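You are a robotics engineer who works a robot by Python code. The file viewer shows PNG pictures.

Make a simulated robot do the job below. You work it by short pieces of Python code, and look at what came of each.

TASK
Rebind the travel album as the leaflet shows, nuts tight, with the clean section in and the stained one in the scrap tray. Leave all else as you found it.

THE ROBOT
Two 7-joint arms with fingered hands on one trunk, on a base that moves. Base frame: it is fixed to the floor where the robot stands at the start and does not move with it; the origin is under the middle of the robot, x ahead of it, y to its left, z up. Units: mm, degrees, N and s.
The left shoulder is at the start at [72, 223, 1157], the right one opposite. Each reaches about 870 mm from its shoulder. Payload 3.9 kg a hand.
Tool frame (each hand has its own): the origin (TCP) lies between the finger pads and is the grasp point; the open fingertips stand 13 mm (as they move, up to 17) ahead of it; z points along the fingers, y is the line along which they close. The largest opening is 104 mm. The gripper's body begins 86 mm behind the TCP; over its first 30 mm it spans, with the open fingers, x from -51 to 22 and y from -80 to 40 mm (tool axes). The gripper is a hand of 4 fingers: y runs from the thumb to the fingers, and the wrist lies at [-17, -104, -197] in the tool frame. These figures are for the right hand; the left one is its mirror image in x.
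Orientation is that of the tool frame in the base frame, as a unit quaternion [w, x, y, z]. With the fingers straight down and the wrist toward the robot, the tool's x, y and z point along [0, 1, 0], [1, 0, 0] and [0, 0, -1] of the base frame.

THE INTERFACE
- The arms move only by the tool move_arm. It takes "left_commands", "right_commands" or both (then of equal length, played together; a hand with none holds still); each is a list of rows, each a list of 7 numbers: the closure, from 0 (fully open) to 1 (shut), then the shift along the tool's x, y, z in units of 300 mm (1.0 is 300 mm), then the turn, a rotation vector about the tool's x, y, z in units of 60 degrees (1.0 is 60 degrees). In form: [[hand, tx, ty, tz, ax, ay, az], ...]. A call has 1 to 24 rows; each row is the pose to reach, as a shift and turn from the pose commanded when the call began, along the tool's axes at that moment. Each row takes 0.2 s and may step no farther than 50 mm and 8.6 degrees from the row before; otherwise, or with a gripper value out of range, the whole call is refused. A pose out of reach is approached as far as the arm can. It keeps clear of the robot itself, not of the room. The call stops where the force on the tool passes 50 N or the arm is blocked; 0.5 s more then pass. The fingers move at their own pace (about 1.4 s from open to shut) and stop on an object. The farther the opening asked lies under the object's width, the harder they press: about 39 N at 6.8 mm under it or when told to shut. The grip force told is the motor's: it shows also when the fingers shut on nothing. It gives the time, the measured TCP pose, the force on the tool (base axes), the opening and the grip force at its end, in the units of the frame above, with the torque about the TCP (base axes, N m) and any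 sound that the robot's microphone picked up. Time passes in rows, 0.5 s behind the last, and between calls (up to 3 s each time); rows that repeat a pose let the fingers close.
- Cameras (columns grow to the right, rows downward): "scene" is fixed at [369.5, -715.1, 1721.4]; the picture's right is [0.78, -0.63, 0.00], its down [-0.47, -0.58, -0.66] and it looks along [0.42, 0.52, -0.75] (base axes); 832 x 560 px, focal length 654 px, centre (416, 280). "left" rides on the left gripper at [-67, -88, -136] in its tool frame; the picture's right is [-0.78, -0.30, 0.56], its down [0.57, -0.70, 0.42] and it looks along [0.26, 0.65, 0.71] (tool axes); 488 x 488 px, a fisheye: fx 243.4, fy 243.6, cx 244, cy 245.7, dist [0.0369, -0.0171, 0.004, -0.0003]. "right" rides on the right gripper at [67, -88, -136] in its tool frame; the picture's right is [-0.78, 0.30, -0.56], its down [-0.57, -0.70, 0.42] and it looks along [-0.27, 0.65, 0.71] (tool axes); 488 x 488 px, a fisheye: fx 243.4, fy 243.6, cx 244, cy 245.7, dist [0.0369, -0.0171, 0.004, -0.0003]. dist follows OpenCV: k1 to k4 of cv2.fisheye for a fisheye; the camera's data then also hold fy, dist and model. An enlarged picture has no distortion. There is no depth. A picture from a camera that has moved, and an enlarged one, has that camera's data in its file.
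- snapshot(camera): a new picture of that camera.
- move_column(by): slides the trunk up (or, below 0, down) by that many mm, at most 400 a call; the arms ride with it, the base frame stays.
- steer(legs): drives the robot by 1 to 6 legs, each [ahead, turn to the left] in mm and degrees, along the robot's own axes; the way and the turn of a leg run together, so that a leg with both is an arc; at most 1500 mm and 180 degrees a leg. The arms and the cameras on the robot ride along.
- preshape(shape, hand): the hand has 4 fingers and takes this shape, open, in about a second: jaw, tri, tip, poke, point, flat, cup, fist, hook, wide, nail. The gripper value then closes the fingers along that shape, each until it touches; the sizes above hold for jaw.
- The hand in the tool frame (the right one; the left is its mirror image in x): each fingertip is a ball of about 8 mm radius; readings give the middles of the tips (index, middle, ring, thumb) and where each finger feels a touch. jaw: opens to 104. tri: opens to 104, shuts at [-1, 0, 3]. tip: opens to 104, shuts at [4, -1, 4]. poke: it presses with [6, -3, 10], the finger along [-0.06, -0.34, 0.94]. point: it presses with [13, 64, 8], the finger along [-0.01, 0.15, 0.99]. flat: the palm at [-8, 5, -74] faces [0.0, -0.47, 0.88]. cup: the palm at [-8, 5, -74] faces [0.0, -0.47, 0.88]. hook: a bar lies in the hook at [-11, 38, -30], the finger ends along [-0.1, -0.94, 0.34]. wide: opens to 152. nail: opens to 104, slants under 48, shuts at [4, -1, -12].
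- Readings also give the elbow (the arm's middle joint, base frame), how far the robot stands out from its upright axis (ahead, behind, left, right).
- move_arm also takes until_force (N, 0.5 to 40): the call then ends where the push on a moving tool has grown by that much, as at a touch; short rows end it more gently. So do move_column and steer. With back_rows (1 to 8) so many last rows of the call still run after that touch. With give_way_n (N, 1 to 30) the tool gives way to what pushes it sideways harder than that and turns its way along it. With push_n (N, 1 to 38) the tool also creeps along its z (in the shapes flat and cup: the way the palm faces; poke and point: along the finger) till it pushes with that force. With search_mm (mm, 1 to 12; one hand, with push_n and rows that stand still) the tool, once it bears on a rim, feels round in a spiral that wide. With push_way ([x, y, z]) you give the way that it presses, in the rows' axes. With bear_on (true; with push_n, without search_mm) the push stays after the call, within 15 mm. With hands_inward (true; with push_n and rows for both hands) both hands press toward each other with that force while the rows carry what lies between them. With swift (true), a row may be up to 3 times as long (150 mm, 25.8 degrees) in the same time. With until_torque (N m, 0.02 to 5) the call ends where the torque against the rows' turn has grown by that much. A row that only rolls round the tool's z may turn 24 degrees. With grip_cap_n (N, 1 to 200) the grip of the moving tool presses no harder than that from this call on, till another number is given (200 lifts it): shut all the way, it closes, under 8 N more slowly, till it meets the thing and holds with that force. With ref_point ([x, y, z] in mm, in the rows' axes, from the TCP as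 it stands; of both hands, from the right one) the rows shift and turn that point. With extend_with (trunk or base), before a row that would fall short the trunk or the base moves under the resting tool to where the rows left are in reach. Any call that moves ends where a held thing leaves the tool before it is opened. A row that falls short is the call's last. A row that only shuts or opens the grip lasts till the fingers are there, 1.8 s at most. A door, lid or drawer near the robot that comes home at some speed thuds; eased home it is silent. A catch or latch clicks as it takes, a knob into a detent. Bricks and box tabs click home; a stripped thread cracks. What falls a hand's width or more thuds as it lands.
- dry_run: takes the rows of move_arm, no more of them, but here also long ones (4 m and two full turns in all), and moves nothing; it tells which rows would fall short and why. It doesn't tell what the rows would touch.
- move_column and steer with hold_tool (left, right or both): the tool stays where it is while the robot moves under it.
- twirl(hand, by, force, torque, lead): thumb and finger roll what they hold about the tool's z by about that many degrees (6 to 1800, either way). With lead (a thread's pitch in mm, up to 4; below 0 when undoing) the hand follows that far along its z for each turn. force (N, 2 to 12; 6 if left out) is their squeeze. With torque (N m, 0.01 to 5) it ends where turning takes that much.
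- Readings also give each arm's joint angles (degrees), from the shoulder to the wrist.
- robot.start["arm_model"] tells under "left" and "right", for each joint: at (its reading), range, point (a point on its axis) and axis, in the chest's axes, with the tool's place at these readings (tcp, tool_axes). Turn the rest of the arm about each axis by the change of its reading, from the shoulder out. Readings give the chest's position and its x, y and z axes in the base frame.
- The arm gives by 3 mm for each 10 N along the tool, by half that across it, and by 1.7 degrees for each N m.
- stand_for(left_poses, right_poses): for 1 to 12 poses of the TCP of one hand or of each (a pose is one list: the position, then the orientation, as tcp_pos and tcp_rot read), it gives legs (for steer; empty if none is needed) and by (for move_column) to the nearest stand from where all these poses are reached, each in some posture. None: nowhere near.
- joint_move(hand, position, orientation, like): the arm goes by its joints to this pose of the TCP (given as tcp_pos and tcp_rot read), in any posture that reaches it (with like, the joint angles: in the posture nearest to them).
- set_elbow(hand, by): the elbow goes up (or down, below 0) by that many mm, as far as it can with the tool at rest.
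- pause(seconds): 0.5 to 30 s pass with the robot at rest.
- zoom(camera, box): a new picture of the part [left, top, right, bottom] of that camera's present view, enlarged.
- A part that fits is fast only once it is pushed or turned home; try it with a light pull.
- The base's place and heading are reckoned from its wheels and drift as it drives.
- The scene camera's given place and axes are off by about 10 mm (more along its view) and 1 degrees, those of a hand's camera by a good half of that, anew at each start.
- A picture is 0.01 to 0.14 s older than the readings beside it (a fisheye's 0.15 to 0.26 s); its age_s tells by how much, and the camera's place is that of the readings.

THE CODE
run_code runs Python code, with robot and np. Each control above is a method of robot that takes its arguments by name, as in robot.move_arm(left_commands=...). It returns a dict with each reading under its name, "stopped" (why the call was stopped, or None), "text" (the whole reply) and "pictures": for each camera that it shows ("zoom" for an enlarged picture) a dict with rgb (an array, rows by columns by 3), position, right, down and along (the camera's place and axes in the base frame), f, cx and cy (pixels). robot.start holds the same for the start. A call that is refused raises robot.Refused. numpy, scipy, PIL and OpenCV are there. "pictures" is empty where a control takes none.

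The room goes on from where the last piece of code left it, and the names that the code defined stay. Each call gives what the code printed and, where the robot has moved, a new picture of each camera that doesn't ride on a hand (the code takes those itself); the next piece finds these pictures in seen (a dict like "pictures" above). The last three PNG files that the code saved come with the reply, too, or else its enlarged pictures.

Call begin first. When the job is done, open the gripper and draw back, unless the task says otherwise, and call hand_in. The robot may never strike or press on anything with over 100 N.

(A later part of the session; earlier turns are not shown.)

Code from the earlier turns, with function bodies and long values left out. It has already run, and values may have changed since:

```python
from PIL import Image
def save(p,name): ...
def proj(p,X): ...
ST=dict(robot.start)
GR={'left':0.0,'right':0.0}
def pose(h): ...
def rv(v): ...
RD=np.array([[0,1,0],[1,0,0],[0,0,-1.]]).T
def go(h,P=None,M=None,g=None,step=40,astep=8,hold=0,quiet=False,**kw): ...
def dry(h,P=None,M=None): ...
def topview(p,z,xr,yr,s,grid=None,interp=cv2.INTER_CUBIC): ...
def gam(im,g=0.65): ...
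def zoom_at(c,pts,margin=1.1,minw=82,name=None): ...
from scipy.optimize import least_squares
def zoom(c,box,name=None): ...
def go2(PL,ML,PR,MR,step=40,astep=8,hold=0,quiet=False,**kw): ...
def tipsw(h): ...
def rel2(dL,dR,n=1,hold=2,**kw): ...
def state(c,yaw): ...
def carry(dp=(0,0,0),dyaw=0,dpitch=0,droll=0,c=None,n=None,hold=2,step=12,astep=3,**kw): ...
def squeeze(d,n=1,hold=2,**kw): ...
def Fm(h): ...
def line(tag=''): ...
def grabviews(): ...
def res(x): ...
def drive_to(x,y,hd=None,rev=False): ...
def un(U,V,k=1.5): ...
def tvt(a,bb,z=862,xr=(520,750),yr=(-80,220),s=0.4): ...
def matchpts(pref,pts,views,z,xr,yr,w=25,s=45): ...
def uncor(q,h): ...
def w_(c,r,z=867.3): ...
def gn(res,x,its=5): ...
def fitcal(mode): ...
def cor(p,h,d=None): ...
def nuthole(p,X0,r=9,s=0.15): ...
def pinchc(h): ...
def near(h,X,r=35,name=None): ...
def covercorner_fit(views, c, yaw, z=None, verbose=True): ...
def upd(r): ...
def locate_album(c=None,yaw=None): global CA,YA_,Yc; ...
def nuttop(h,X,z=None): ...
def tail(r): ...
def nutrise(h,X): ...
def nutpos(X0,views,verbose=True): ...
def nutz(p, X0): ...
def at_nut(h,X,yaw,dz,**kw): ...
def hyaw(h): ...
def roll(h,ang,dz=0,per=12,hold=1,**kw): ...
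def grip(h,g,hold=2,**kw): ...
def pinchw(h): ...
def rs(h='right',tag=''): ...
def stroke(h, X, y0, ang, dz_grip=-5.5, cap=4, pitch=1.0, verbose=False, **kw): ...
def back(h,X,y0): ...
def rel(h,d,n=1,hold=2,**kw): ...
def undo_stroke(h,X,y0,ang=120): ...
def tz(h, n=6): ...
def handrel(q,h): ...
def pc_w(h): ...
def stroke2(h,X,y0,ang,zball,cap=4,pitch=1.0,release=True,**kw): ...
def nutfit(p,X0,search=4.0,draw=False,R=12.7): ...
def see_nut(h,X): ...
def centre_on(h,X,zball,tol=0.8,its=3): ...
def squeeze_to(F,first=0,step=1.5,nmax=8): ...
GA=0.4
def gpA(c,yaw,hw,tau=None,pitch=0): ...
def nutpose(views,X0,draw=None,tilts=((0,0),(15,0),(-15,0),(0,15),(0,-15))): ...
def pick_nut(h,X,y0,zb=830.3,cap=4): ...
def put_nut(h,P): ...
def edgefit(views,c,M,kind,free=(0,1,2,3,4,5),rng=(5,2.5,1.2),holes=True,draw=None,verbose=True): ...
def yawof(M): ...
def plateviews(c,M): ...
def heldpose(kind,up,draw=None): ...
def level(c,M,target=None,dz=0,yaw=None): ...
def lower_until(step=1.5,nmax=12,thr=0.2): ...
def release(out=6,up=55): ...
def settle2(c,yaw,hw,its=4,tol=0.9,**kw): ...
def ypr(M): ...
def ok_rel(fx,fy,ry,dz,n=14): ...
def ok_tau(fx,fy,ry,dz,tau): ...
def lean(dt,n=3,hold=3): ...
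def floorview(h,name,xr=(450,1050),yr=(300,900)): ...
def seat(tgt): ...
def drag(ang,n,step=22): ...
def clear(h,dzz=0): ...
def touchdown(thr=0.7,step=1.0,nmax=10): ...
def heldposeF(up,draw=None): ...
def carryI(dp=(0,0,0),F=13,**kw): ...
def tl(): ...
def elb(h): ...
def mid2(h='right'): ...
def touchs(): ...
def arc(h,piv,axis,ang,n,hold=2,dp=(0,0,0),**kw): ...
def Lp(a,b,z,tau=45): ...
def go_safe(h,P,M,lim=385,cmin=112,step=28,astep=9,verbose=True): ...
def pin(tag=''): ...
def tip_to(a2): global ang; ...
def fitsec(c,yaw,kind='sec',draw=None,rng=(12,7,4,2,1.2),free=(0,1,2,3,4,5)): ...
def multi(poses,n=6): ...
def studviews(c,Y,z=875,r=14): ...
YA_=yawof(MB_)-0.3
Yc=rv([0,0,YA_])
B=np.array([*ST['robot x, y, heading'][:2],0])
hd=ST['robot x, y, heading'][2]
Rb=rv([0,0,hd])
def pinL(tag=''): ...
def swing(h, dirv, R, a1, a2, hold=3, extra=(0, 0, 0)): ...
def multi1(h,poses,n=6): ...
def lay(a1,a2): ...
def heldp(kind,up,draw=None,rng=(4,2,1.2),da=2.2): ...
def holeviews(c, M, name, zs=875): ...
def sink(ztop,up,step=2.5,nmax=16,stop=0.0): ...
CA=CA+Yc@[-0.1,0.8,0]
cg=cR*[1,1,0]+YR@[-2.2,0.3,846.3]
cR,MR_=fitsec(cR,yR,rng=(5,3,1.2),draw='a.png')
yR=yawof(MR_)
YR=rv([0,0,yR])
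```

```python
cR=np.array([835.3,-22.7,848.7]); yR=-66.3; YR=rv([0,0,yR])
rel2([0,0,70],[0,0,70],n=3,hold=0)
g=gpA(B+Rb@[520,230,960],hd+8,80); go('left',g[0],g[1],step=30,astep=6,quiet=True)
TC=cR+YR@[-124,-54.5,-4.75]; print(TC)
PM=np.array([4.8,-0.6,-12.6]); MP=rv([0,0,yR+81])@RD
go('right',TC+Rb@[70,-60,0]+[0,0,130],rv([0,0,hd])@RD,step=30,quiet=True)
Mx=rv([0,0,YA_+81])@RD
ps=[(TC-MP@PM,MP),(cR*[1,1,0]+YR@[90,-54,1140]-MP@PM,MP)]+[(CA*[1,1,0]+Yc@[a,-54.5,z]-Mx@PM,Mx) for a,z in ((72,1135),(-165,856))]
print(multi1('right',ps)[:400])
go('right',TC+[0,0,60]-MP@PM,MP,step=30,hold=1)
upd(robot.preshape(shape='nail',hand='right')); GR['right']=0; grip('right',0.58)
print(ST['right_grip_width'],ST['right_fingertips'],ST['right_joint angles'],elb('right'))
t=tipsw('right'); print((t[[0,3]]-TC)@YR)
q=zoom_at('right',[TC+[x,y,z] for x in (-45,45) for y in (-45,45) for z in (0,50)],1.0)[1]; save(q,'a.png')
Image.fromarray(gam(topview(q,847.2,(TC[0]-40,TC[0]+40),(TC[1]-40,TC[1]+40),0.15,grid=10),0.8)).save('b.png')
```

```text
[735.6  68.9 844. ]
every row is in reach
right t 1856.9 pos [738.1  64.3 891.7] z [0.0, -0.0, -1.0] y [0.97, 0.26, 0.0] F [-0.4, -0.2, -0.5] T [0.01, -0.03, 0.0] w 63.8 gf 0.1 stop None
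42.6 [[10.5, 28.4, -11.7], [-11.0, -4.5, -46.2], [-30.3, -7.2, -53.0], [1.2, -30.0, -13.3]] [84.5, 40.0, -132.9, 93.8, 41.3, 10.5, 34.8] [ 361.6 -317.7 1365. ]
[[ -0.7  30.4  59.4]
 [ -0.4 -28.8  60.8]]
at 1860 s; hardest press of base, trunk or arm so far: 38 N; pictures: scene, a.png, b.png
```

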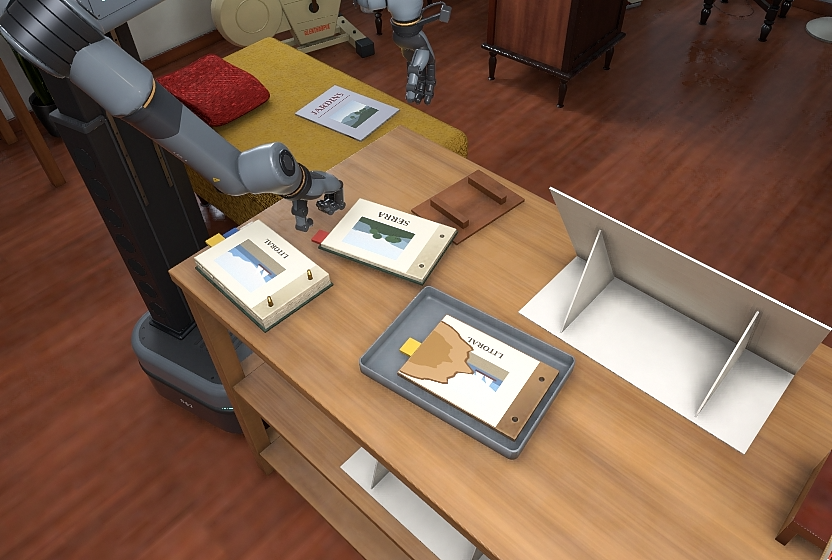

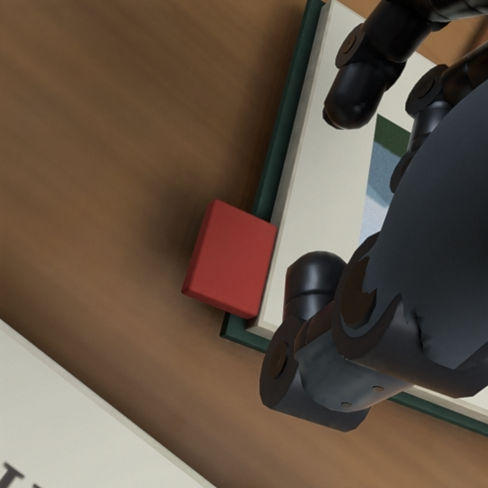

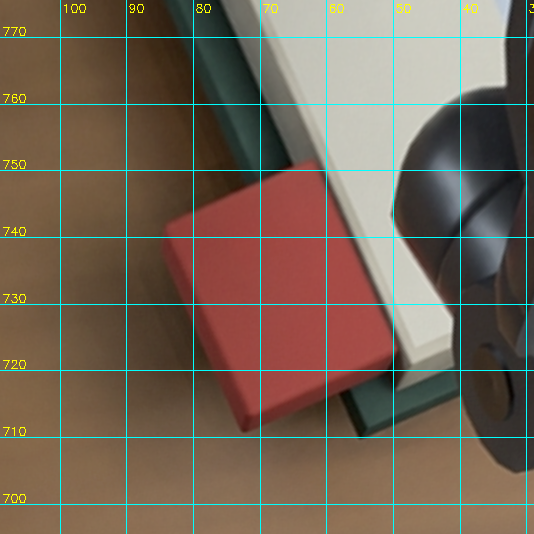

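```python
TC=np.array([732.2,68.0,843.4])
go('right',TC+[0,0,15]-MP@PM,MP,step=12,hold=2,quiet=True)
for k in range(3):
    e=TC-mid2(); rel('right',e*(1 if k==0 else 0.6),n=4 if k==0 else 1,hold=3); print((tipsw('right')[[0,3]]-TC)@YR,Fm('right'))
def pin(tag=''): print(tag,mid2(),'w',ST['right_grip_width'],'gf',ST['right_grip_force'],'F',Fm('right'),'T',ST['right_wrist_torque'],ST['right_fingertips'][0],ST['right_fingertips'][3],touchs())
GR['right']=1.0
upd(robot.move_arm(right_commands=[[1.0,0,0,0,0,0,0]]*5,grip_cap_n=7.5)); pin('closed')
q=zoom_at('right',[TC+[x,y,z] for x in (-25,25) for y in (-25,25) for z in (-10,15)],1.0)[1]; save(q,'a.png')
for i in range(3):
    rel('right',[0,0,8],n=4,hold=3); pin(i)
z=zoom('scene',[300,170,480,300],'b.png')
```

```text
[[ -0.7  30.2  -1.2]
 [  1.1 -29.2   0.2]] [0.7 0.1 0.1]
[[ -0.6  30.2  -1. ]
 [ -0.1 -28.9   0.1]] [-0.1  0.5  0.1]
[[ -0.4  28.8  -0.9]
 [  0.  -30.3   0.2]] [ 0.9 -0.1 -0.1]
closed [730.2  68.4 843.8] w 25.8 gf 7.4 F [-0.2  0.1  0.2] T [0.0, 0.0, -0.01] [9.1, 19.0, -10.9] [1.5, -23.9, -12.9] ['right_touch: [[7.5, 14.0, -11.0], -, -, [1.6, -18.5, -12.2]]']
0 [729.9  67.2 849.2] w 25.7 gf 7.4 F [ 0.4 -0.8 -0.7] T [0.0, -0.02, -0.03] [9.1, 19.0, -10.9] [1.5, -23.9, -12.9] ['right_touch: [[8.8, 13.6, -11.1], -, -, [2.4, -16.1, -13.0]]']
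1 [730.9  67.7 858.8] w 25.6 gf 7.7 F [-0.3 -0.6 -1.2] T [0.01, 0.0, -0.02] [9.1, 19.0, -10.9] [1.5, -23.9, -12.9] ['right_touch: [[7.9, 14.8, -11.1], -, -, [1.7, -17.3, -12.8]]']
2 [732.9  68.3 866.6] w 25.6 gf 7.1 F [-0.   0.3 -1.1] T [0.02, 0.02, -0.06] [9.1, 19.0, -10.9] [-0.3, -22.0, -12.7] ['right_touch: [[7.9, 14.0, -11.9], -, -, [1.0, -16.0, -12.9]]']
at 1871 s; hardest press of base, trunk or arm so far: 38 N; pictures: scene, a.png, b.png
```

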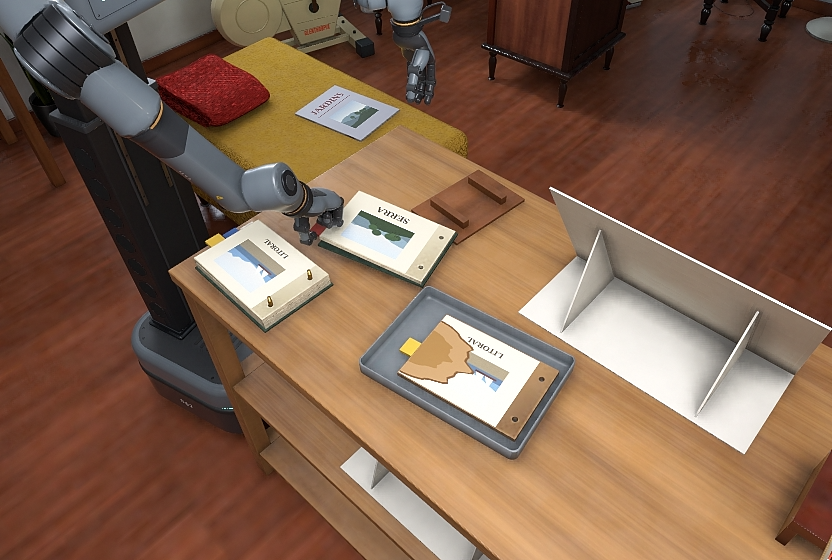

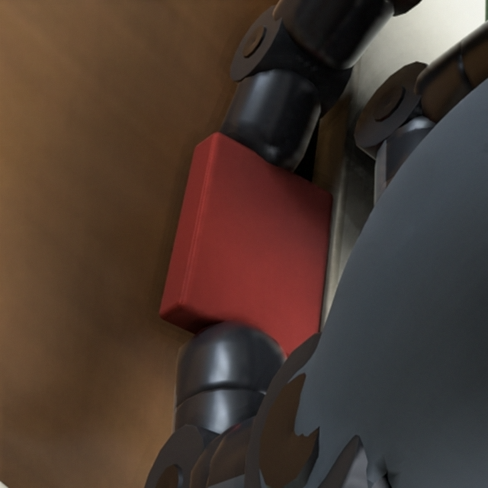

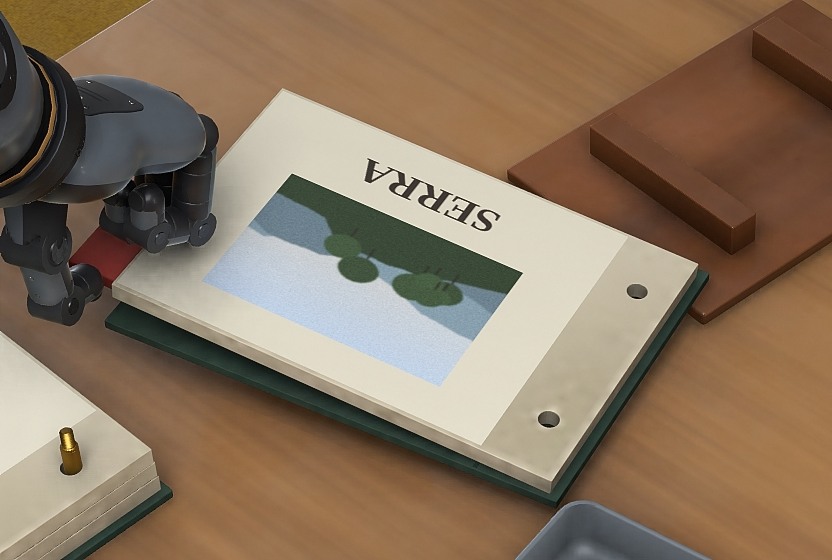

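```python
rel('right',YR@[-18,0,6],n=8,hold=3); pin('back')
z=zoom('scene',[300,170,480,300],'a.png')
aa=[81,68,52,36]
for a1,a2 in zip(aa[:-1],aa[1:]):
    s=lambda a: np.array([0,0,4.75*np.sin(np.radians(a))])-YR[:,0]*4.75*(1-np.cos(np.radians(a)))
    swing('right',-YR[:,0],235,a1,a2,extra=s(a2)-s(a1)); pin(a2)
    if ST['stopped'] or ST['right_grip_width']<23.5 or np.abs(Fm('right')).max()>4: break
z=zoom('scene',[290,100,500,300],'b.png')
```

```text
back [722.8  83.1 872.4] w 25.6 gf 7.6 F [ 0.1 -0.4 -0.9] T [0.02, -0.02, -0.07] [9.1, 19.0, -10.9] [-0.3, -22.0, -12.7] ['right_touch: [[6.9, 14.0, -11.1], -, -, [0.5, -16.6, -12.4]]']
68 [730.8  69.4 924.7] w 25.6 gf 7.7 F [ 0.2 -0.1 -1.7] T [0.01, 0.0, -0.02] [9.1, 19.0, -10.9] [-0.3, -22.0, -12.7] ['right_touch: [[7.9, 14.3, -11.2], -, -, [0.8, -16.9, -12.7]]']
52 [744.9  40.  980.8] w 25.6 gf 7.8 F [ 0.1 -0.7 -1.4] T [0.06, -0.02, -0.03] [9.1, 19.0, -10.9] [-0.3, -22.0, -12.7] ['right_touch: [[8.0, 13.3, -11.3], -, -, [0.6, -17.4, -13.2]]']
36 [ 762.7   -3.5 1025.2] w 25.6 gf 7.5 F [-0.3 -0.2 -0.7] T [0.05, 0.0, 0.0] [9.1, 19.0, -10.9] [-0.3, -22.0, -12.7] ['right_touch: [[7.6, 13.9, -11.2], -, -, [0.9, -16.5, -13.3]]']
at 1880 s; hardest press of base, trunk or arm so far: 38 N; pictures: scene, a.png, b.png
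```

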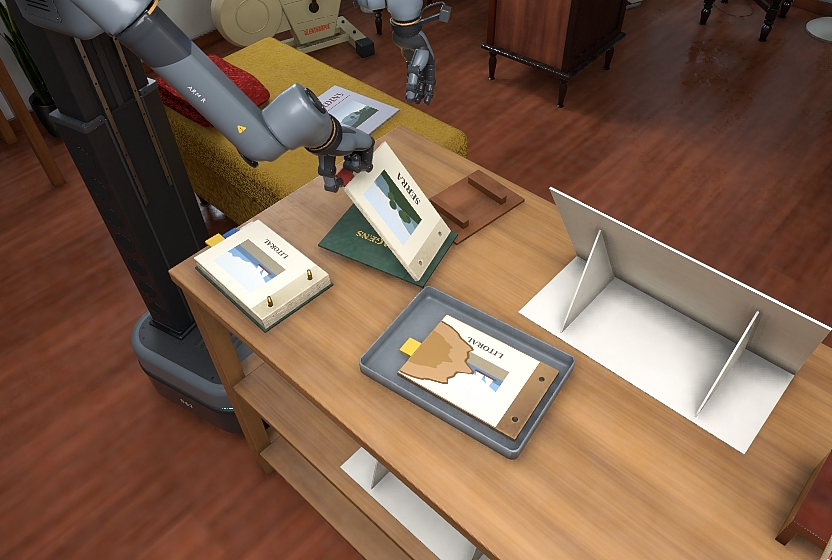

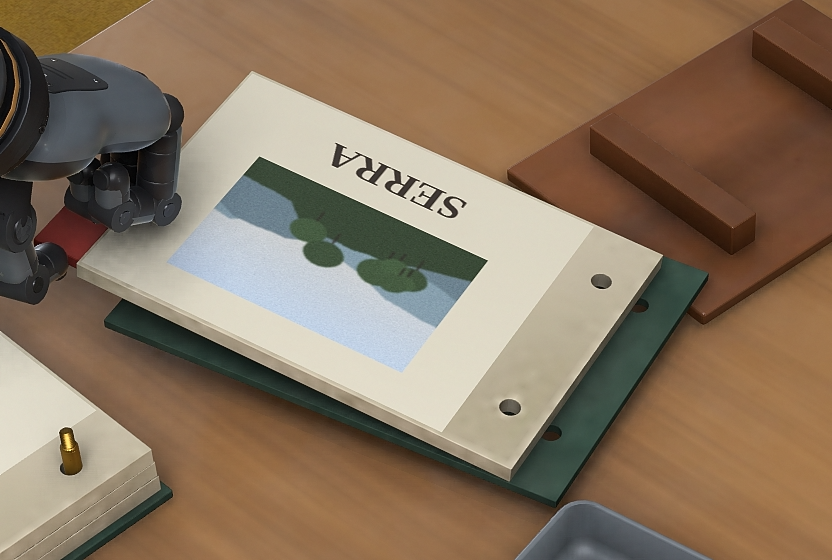

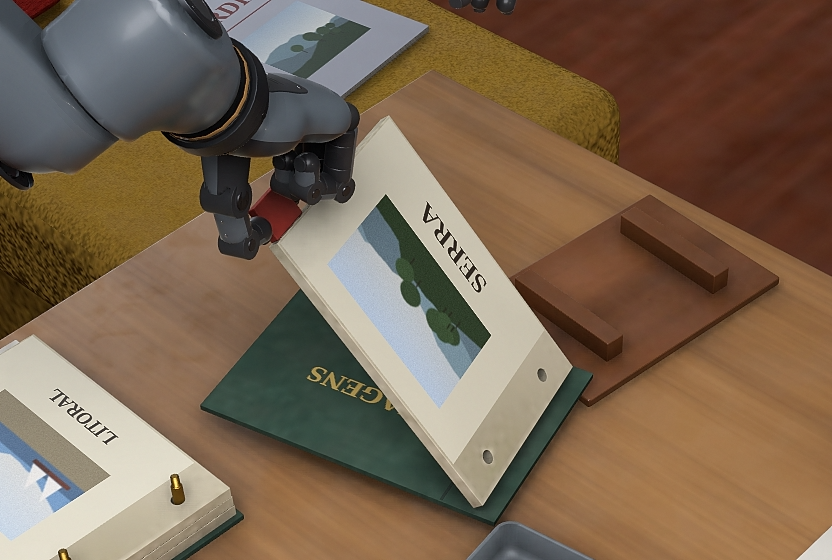

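```python
for a1,a2 in ((36,20),(20,4)):
    swing('right',-YR[:,0],235,a1,a2,extra=s(a2)-s(a1)); pin(a2)
upd(robot.move_arm(right_commands=[[1.0,0,0,0,0,0,0]]*3,grip_cap_n=15)); pin('15N')
for i in range(4):
    rel('right',[0,0,6],n=6,hold=3); pin(i)
z=zoom('scene',[290,60,520,300],'b.png')
q=zoom_at('right',[mid2()+[x,y,z] for x in (-25,25) for y in (-25,25) for z in (-25,15)],1.0)[1]; save(q,'a.png')
```

```text
20 [ 786.9  -57.3 1053.6] w 25.6 gf 7.4 F [-0.5  0.  -0.8] T [0.03, -0.01, 0.01] [9.1, 19.0, -10.9] [-0.3, -22.0, -12.7] ['right_touch: [[7.9, 14.4, -10.7], -, -, [1.7, -16.7, -12.7]]']
4 [ 811.1 -116.6 1067.6] w 26.5 gf 3.6 F [-0.9 -0.   1.1] T [0.04, 0.0, 0.0] [8.6, 20.3, -11.5] [0.6, -24.8, -13.0] ['right_touch: [[7.1, 13.8, -10.9], -, -, [1.9, -17.2, -12.5]]']
15N [ 811.1 -116.4 1067. ] w 25.7 gf 6.6 F [-0.7 -0.5  1. ] T [0.07, -0.09, -0.03] [8.4, 18.9, -10.4] [1.2, -23.4, -12.9] ['right_touch: [[9.1, 14.2, -11.4], -, -, [0.9, -17.3, -13.4]]']
0 [ 811.6 -116.3 1071.6] w 25.5 gf 7.2 F [ 0.2 -0.2 -1.4] T [0.0, 0.02, -0.02] [8.5, 20.3, -9.8] [1.2, -23.4, -12.9] ['right_touch: [[8.2, 14.6, -11.4], -, -, [1.9, -16.9, -13.7]]']
1 [ 811.7 -117.6 1077.2] w 25.6 gf 8.2 F [-0.3 -0.  -1.8] T [-0.03, 0.09, 0.01] [8.5, 20.3, -9.8] [-0.5, -22.7, -12.7] ['right_touch: [[7.2, 14.8, -10.8], -, -, [1.8, -17.2, -11.0]]']
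2 [ 812.4 -117.1 1085.1] w 24.9 gf 14.5 F [-0.2  0.2 -1.9] T [-0.04, 0.08, -0.02] [9.6, 18.9, -11.3] [-0.5, -22.7, -12.7] ['right_touch: [[7.6, 14.9, -11.0], -, -, [1.7, -16.6, -9.8]]']
3 [ 811.8 -116.4 1091.3] w 24.9 gf 15.2 F [-0.3  0.1 -2.1] T [-0.02, 0.09, -0.02] [9.6, 18.9, -11.3] [-0.5, -22.7, -12.7] ['right_touch: [[8.2, 15.2, -11.1], -, -, [2.1, -16.7, -9.4]]']
at 1893 s; hardest press of base, trunk or arm so far: 38 N; pictures: scene, b.png, a.png
```

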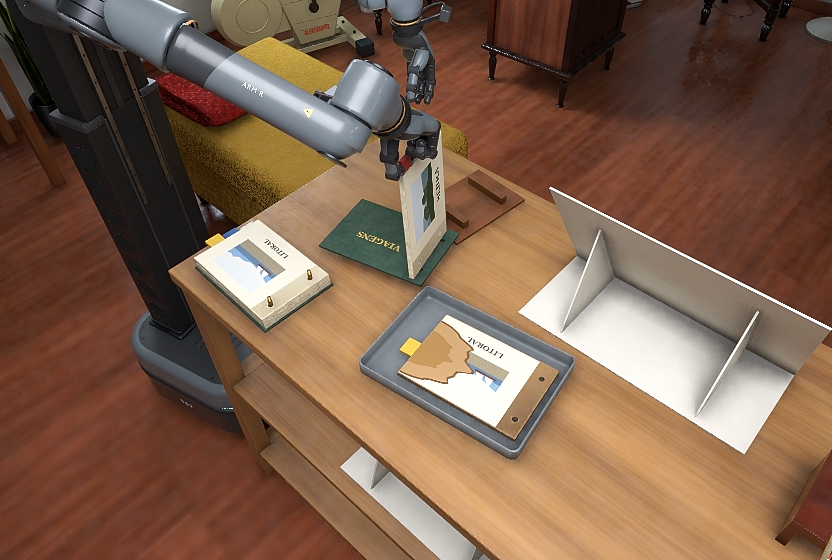

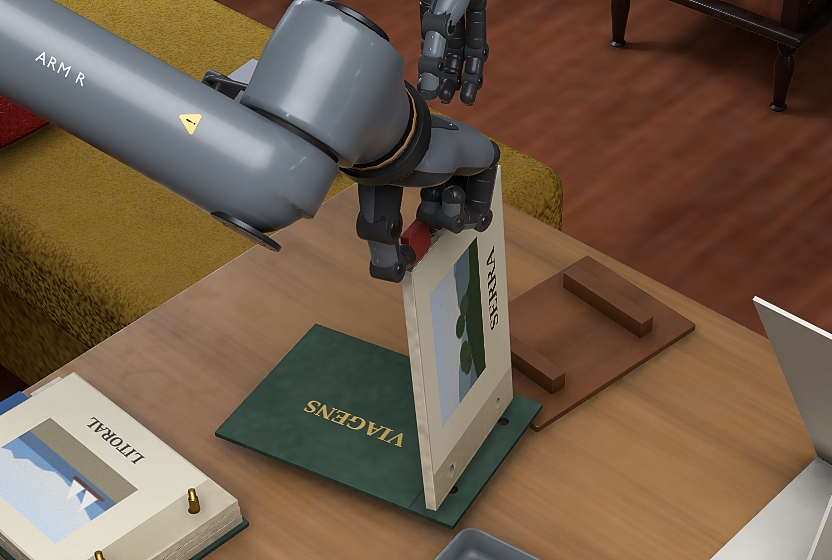

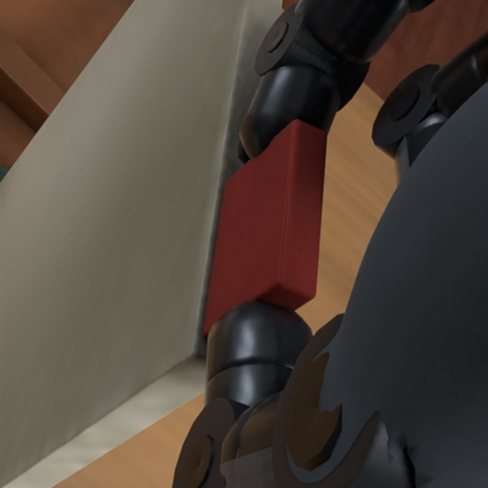

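```python
rel('right',[0,0,50]+YR@[-25,0,0],n=8,hold=1); pin('up')
p_,M_=pose('right'); PM=M_.T@(mid2()-p_); M2=rv([0,0,YA_-yR])@M_
go('right',CA*[1,1,0]+Yc@[62,-50,1141]-M2@PM,M2,step=14,astep=2,hold=3,quiet=True); pin('over')
g=gpA(B+Rb@[560,60,980],hd-12,80); print(dry('left',g[0],g[1])[:60]); go('left',g[0],g[1],step=30,astep=6,quiet=True)
x_=np.array([0,0,-1.]); z_=-Yc[:,0]; Mh=np.array([x_,np.cross(z_,x_),z_]).T
ch=mid2()+124*x_+57*Yc[:,1]+4.75*z_
q2=zoom_at('right',[ch+Mh@[a,b_,zz] for a in (80,130) for b_ in (-100,100) for zz in (-25,25)],1.0)[1]; save(q2,'b.png')
for s_ in (1,-1): print(proj(q2,ch+Mh@[110.8,75.8*s_,0]))
print(np.array(q2['position']))
z=zoom('scene',[180,120,400,340],'c.png')
```

```text
up [ 801.9  -93.5 1141.3] w 24.8 gf 14.6 F [ 0.3  0.7 -2. ] T [-0.04, 0.09, -0.05] [9.6, 18.9, -11.3] [-0.5, -22.7, -12.7] ['right_touch: [[8.8, 15.2, -10.7], -, -, [2.0, -16.7, -9.5]]']
over [ 555.1    1.8 1140.5] w 24.7 gf 15.1 F [-0.2 -0.2 -2.2] T [0.01, 0.09, 0.01] [9.6, 18.9, -11.3] [-0.5, -22.7, -12.7] ['right_touch: [[7.7, 13.8, -11.1], -, -, [2.5, -16.7, -8.7]]']
every row is in reach
left fingertips at the last pose, as n
[217.5 372.3]
[330.   92.1]
[ 464.    68.  1266.6]
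at 1902 s; hardest press of base, trunk or arm so far: 38 N; pictures: scene, b.png, c.png
```

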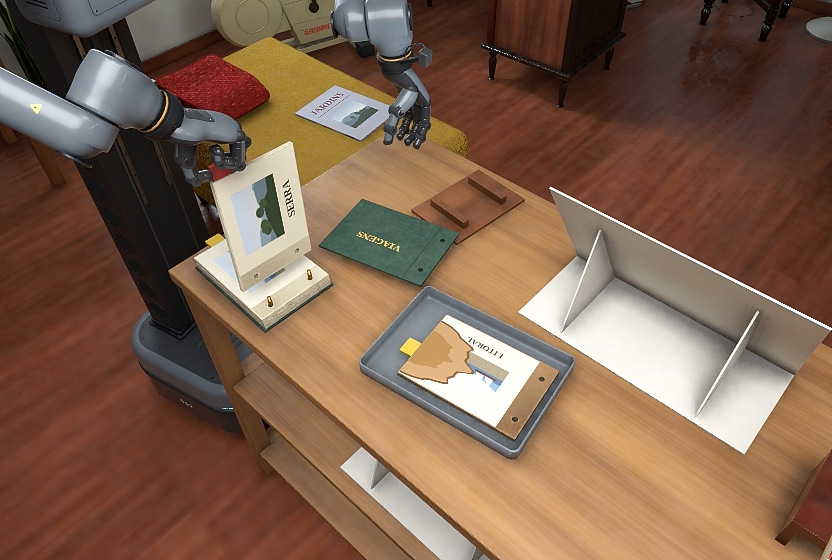

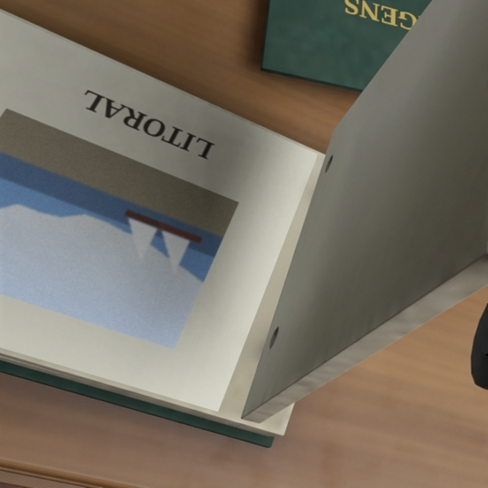

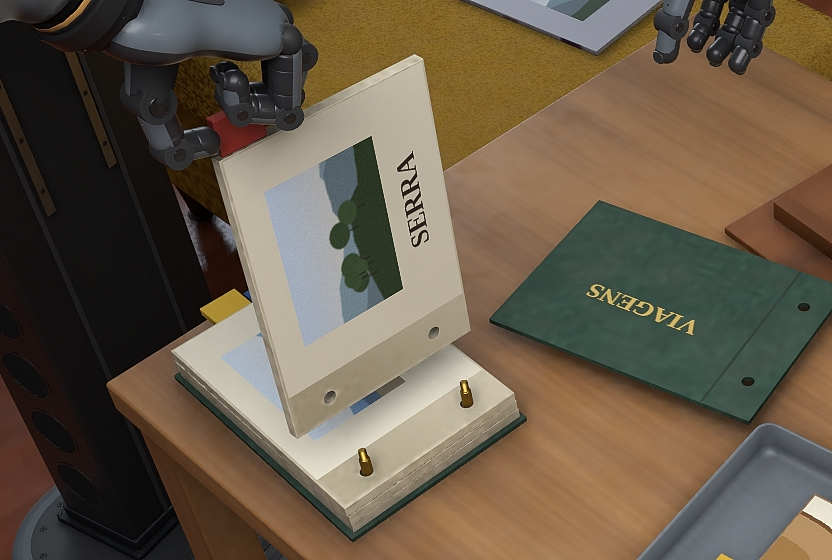

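```python
m=mid2(); pts=[ch+Mh@v for v in ([110.8,75.8,0],[110.8,-75.8,0],[95,45,0],[95,-45,0])]; uv=np.array([[242,417],[333,133],[274,336],[328,163]])
so=least_squares(lambda w:np.concatenate([proj(q2,m+rv(w)@(X-m))-u for X,u in zip(pts,uv)]),np.zeros(3)); w=so.x; print(w@Yc,so.fun)
for X in pts[:2]: print((m+rv(w)@(X-m)-CA*[1,1,0])@Yc)
```

```text
[-3.6 -3.8  2.1] [-0.8  1.6  1.1 -4.7 -0.2  1.9  0.5  0.8]
[ 73.9 -83.5 908. ]
[ 68.6  67.7 898.2]
at 1902 s; hardest press of base, trunk or arm so far: 38 N; pictures: none, as the robot has not moved
```

```python
p_,M_=pose('right'); PM=M_.T@(mid2()-p_); M2=rv(Yc@[3.4,0,-2.0])@M_
go('right',CA*[1,1,0]+Yc@[60,-56,1130]-M2@PM,M2,step=6,astep=1,hold=2,quiet=True); pin('trued')
rel('right',[0,0,-34],n=7,hold=3); pin('a')
for i in range(12):
    rel('right',[0,0,-1.2],hold=4); f=Fm('right'); print(mid2(),f,ST['right_wrist_torque'])
    if f[2]>-1.0: break
z=zoom('scene',[180,130,380,340],'b.png')
```

```text
trued [ 548.3    2.1 1129.9] w 24.7 gf 15.3 F [-0.2  0.2 -2.2] T [0.01, 0.09, -0.02] [9.6, 18.9, -11.3] [-0.5, -22.7, -12.7] ['right_touch: [[8.4, 14.1, -10.8], -, -, [1.9, -16.9, -9.5]]']
a [ 548.3    3.  1095.1] w 24.7 gf 14.7 F [-0.  -0.1 -2.3] T [-0.01, 0.09, 0.01] [9.6, 18.9, -11.3] [-0.5, -22.7, -12.7] ['right_touch: [[8.4, 14.1, -10.8], -, -, [2.4, -17.0, -8.7]]']
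[ 546.9    2.7 1092.9] [ 0.3  0.2 -2.5] [-0.02, 0.12, 0.0]
[ 547.6    2.9 1092.6] [-0.  -0.1 -2.3] [-0.03, 0.13, 0.03]
[ 545.9    1.5 1092. ] [-0.1 -0.1 -1.9] [0.01, 0.1, -0.01]
[ 547.6    1.1 1091.4] [ 0.2 -0.1 -2.2] [-0.05, 0.1, -0.01]
[ 548.     3.9 1090. ] [-0.  -0.1 -2.2] [-0.03, 0.11, -0.02]
[ 545.9    4.1 1090.3] [ 0.2 -0.1 -2. ] [0.01, 0.1, 0.0]
[ 548.1    3.5 1088.7] [-0.   0.2  0. ] [0.01, 0.13, 0.02]
at 1913 s; hardest press of base, trunk or arm so far: 38 N; pictures: scene, b.png
```

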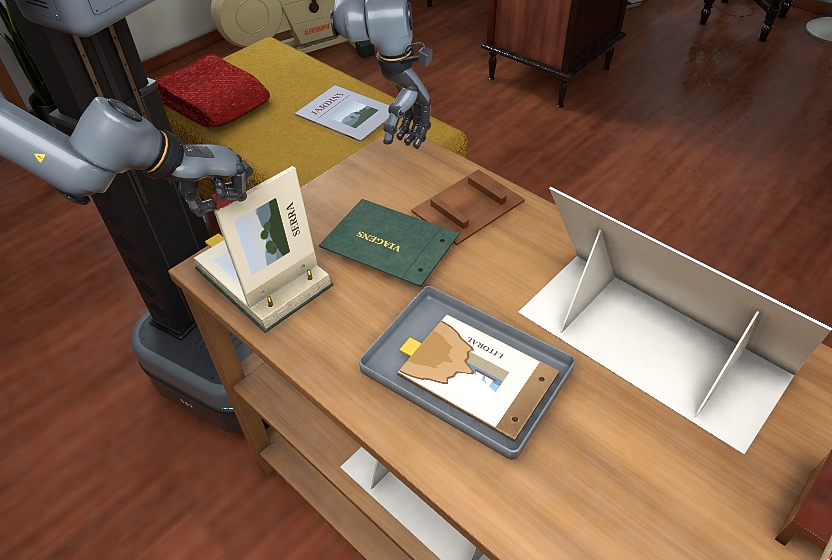

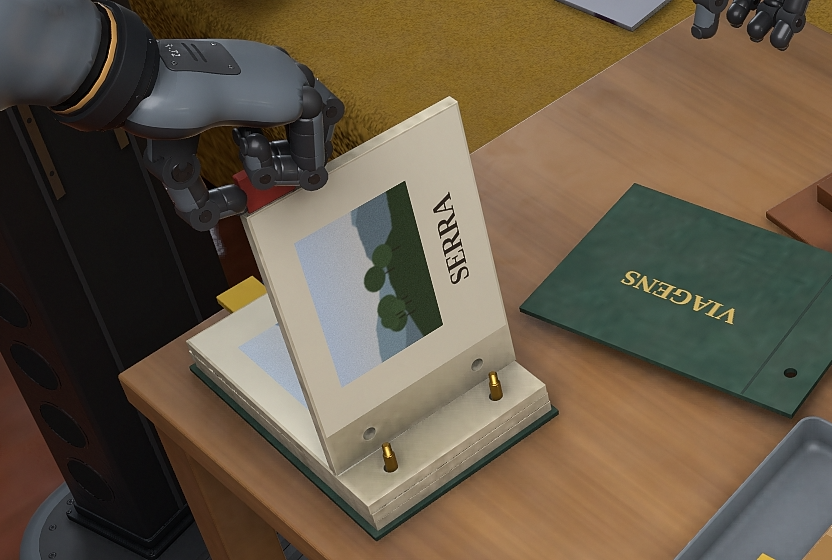

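```python
upd(robot.move_arm(right_commands=[[1.0,0,0,0,0,0,0]]*3,grip_cap_n=8.5)); pin('8N')
sx=lambda a: np.array([0,0,4.75*np.sin(np.radians(a))])-Yc[:,0]*4.75*(1-np.cos(np.radians(a)))
aa=[3.8,10,18,28,41,55]
for a1,a2 in zip(aa[:-1],aa[1:]):
    swing('right',-Yc[:,0],236,a1,a2,extra=sx(a2)-sx(a1)); pin(a2)
    if ST['stopped'] or ST['right_grip_width']<23.5 or np.abs(Fm('right')).max()>4: break
print(elb('right'),ST['right_joint angles'])
z=zoom('scene',[110,140,380,340],'b.png')
q=zoom_at('right',[mid2()+[x,y,z] for x in (-25,25) for y in (-25,25) for z in (-20,15)],1.0)[1]; save(q,'a.png')
```

```text
8N [ 548.     3.6 1088.6] w 25.1 gf 8.7 F [-0.2 -0.   0.2] T [-0.02, 0.08, 0.02] [9.6, 18.9, -11.3] [0.9, -22.3, -13.2] ['right_touch: [[7.8, 14.3, -11.0], -, -, [1.9, -16.7, -9.6]]']
10 [ 543.8   28.2 1085. ] w 25.7 gf 9.1 F [-0.3  0.   1.1] T [-0.01, 0.04, -0.01] [9.6, 18.9, -11.3] [-0.3, -23.4, -13.4] ['right_touch: [[8.5, 14.9, -12.2], -, -, [2.4, -17.4, -9.9]]']
18 [ 541.    61.8 1078.4] w 25.9 gf 8.7 F [-0.1  1.1  2.3] T [-0.05, 0.1, 0.02] [9.6, 18.9, -11.3] [-0.3, -23.4, -13.4] ['right_touch: [[7.4, 15.4, -11.6], -, -, [2.6, -17.2, -10.0]]']
28 [ 537.2   98.8 1064.9] w 25.9 gf 8.4 F [-0.1  1.7  2.1] T [-0.05, 0.05, 0.01] [9.3, 18.6, -11.9] [-0.3, -23.4, -13.4] ['right_touch: [[8.2, 15.0, -12.5], -, -, [0.7, -16.9, -9.4]]']
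41 [ 533.7  143.3 1032.7] w 25.6 gf 8.4 F [-0.   0.5  0. ] T [-0.08, 0.02, 0.0] [9.3, 18.6, -11.9] [-0.3, -23.4, -13.4] ['right_touch: [[8.7, 13.6, -11.5], -, -, [0.4, -17.7, -10.9]]']
55 [530.3 182.5 992. ] w 25.6 gf 8.9 F [ 0.3  0.3 -0.8] T [-0.04, 0.05, 0.01] [9.3, 18.6, -11.9] [-0.3, -23.4, -13.4] ['right_touch: [[7.5, 13.6, -12.4], -, -, [1.0, -17.0, -10.4]]']
[ 124.  -504.  1405.9] [41.2, 99.1, -102.0, 133.5, -17.1, 0.3, 62.6]
at 1923 s; hardest press of base, trunk or arm so far: 38 N; pictures: scene, b.png, a.png
```

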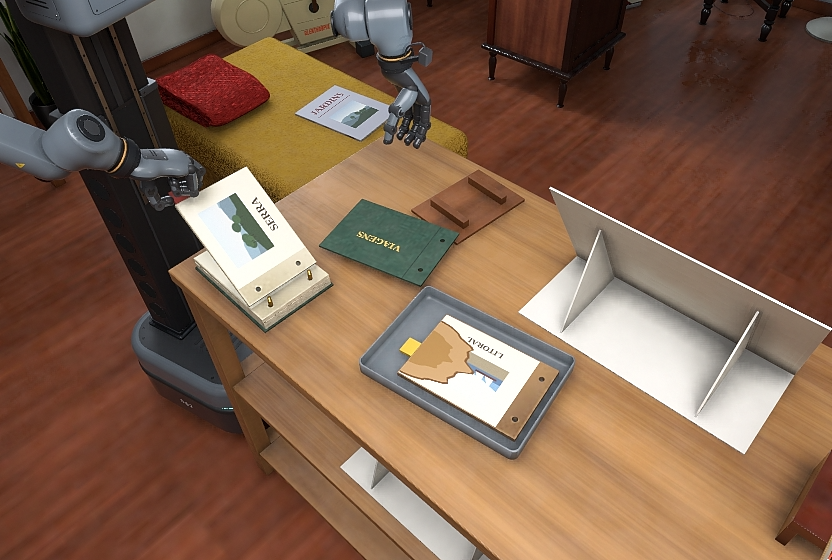

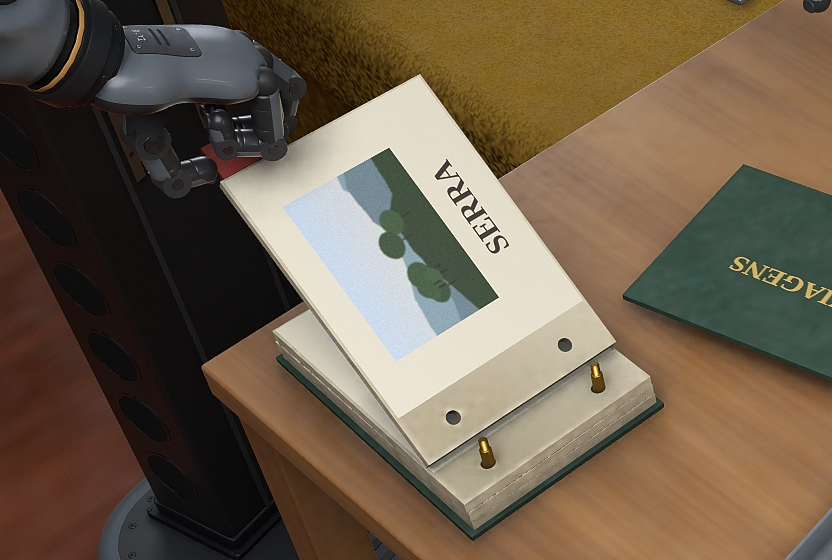

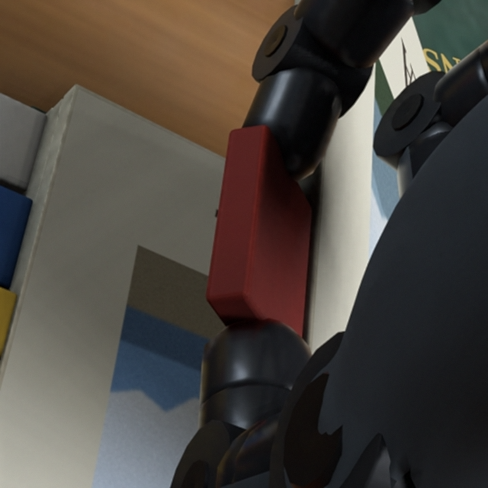

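```python
aa=[55,68,79,88]
for a1,a2 in zip(aa[:-1],aa[1:]):
    swing('right',-Yc[:,0],236,a1,a2,extra=sx(a2)-sx(a1)); pin(a2)
    if ST['stopped'] or ST['right_grip_width']<23.5 or np.abs(Fm('right')).max()>4: break
else:
    for i in range(8):
        rel('right',[0,0,-1.6],hold=4); f=Fm('right'); print(mid2(),f)
        if f[2]>-0.35 or mid2()[2]<856.8: break
    grip('right',0.55); print(ST['right_grip_width'],Fm('right'))
    rel('right',[0,0,25],n=3,hold=0); rel('right',[0,0,60]+Yc@[60,-20,0],n=4,hold=1)
z=zoom('scene',[130,160,380,340],'b.png')
```

```text
68 [527.7 208.2 944.9] w 25.8 gf 8.8 F [ 0.3  0.2 -0.8] T [-0.06, 0.03, 0.05] [9.3, 18.6, -11.9] [1.2, -22.4, -12.7] ['right_touch: [[8.5, 13.6, -12.5], -, -, [2.2, -16.3, -11.6]]']
79 [526.  221.6 902.7] w 25.6 gf 8.7 F [-0.  -0.  -0.8] T [0.0, 0.04, -0.01] [9.1, 19.1, -10.8] [0.2, -22.6, -13.0] ['right_touch: [[7.6, 14.0, -11.9], -, -, [0.9, -17.4, -12.9]]']
88 [524.7 228.1 865.2] w 25.6 gf 8.7 F [-0.1 -0.1 -0.8] T [-0.04, 0.01, 0.0] [9.1, 19.1, -10.8] [0.2, -22.6, -13.0] ['right_touch: [[7.9, 14.5, -12.3], -, -, [0.9, -17.3, -13.2]]']
[526.3 227.8 862.4] [-0.2 -0.1 -1. ]
[525.3 228.4 861.1] [-0.2  0.4 -0.6]
[526.8 226.8 860.1] [-0.1  0.2 -0.7]
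[526.4 228.5 859.3] [ 0.1 -0.1 -1.2]
[526.  227.9 856.7] [-0.4  0.2  1.2]
47.2 [0.1 0.1 0.5]
at 1938 s; hardest press of base, trunk or arm so far: 38 N; pictures: scene, b.png
```

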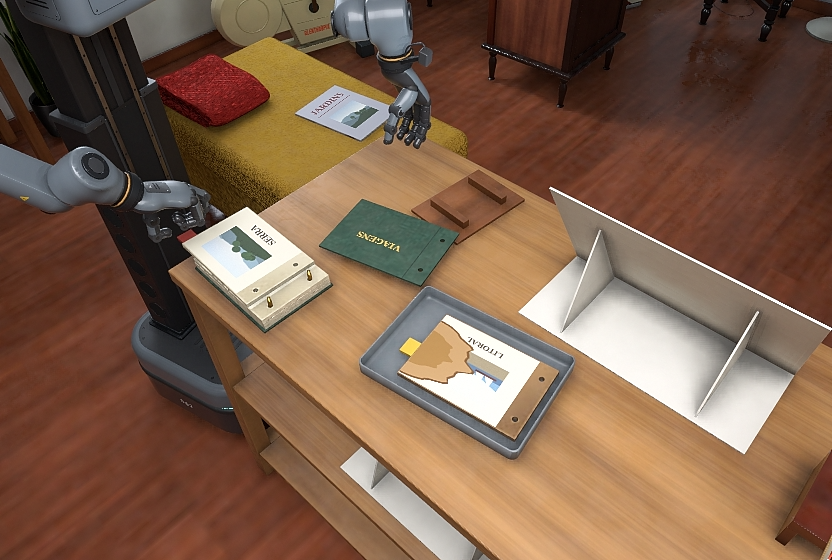

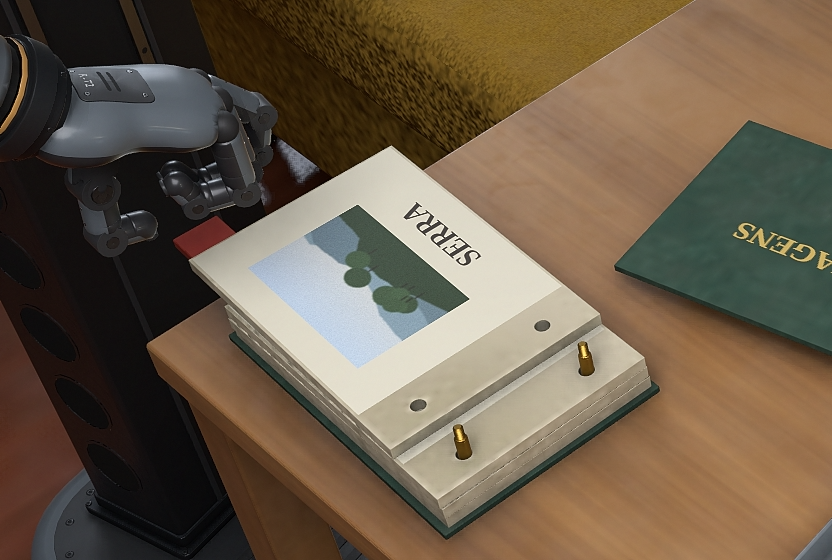

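```python
p_,M_=pose('right'); go('right',B+Rb@[470,-230,985],M_,step=30,hold=1,quiet=True)
upd(robot.preshape(shape='jaw',hand='right')); GR['right']=0; grip('right',GA,grip_cap_n=200)
for k in range(2): upd(robot.set_elbow(hand='right',by=-100)); print(elb('right'),ST['right_joint angles'])
go('right',B+Rb@[500,-230,985],rv([0,0,hd])@RD,step=30,quiet=True)
cK=CA+Yc@[-36,1,0]; cK[2]=861.7
g=gpA(cK+Yc@[-2.3,0,0]+[0,0,70],YA_,75.8+8)
print(dry('right',g[2],g[3])[:60]); go('right',g[2],g[3],step=30,quiet=True); print(dry('left',g[0],g[1])[:60]); go('left',g[0],g[1],step=30,quiet=True); 
print(ST['left_joint angles'],ST['right_joint angles'],GR)
for h in ('left','right'):
    if ST[h+'_joint angles'][6]>162: upd(robot.set_elbow(hand=h,by=-70))
settle2(cK+Yc@[-2.3,0,0]+[0,0,30],YA_,75.8+7); print(ST['left_joint angles'],ST['right_joint angles'])
cK,MK=fitsec(cK,YA_,rng=(4,2.5,1.2),draw='a.png'); yK=yawof(MK); print((cK-CA)@Yc,yK-YA_)
im,qs=studviews(CA,Yc); Image.fromarray(im).save('b.png')
```

```text
[ 143.1 -491.9 1284.9] [16.7, 73.6, -43.8, 96.5, -68.9, 40.2, 114.5]
[ 108.5 -442.9 1193.6] [2.2, 51.7, -13.9, 94.6, -93.7, 61.3, 118.4]
every row is in reach
right fingertips at the last pose, as 
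every row is in reach
left fingertips at the last pose, as n
[57.1, 22.0, -82.7, 103.1, 53.6, -86.6, 170.7] [14.3, 72.4, -53.2, 134.5, 45.4, -80.0, 172.1] {'left': 0.4, 'right': 0.4}
[39.2, 14.2, -72.2, 95.0, 36.3, -92.8, 159.0] [-2.0, 53.3, -39.5, 126.7, 31.3, -88.2, 159.6]
sec [593.9 104.2 863.4] ypr [-84.28, 1.58, -0.41] inl 124 / 160 rms 0.28
[-35.3  -1.3  20.7] 0.059883439927475024
at 1959 s; hardest press of base, trunk or arm so far: 38 N; pictures: scene, a.png, b.png
```

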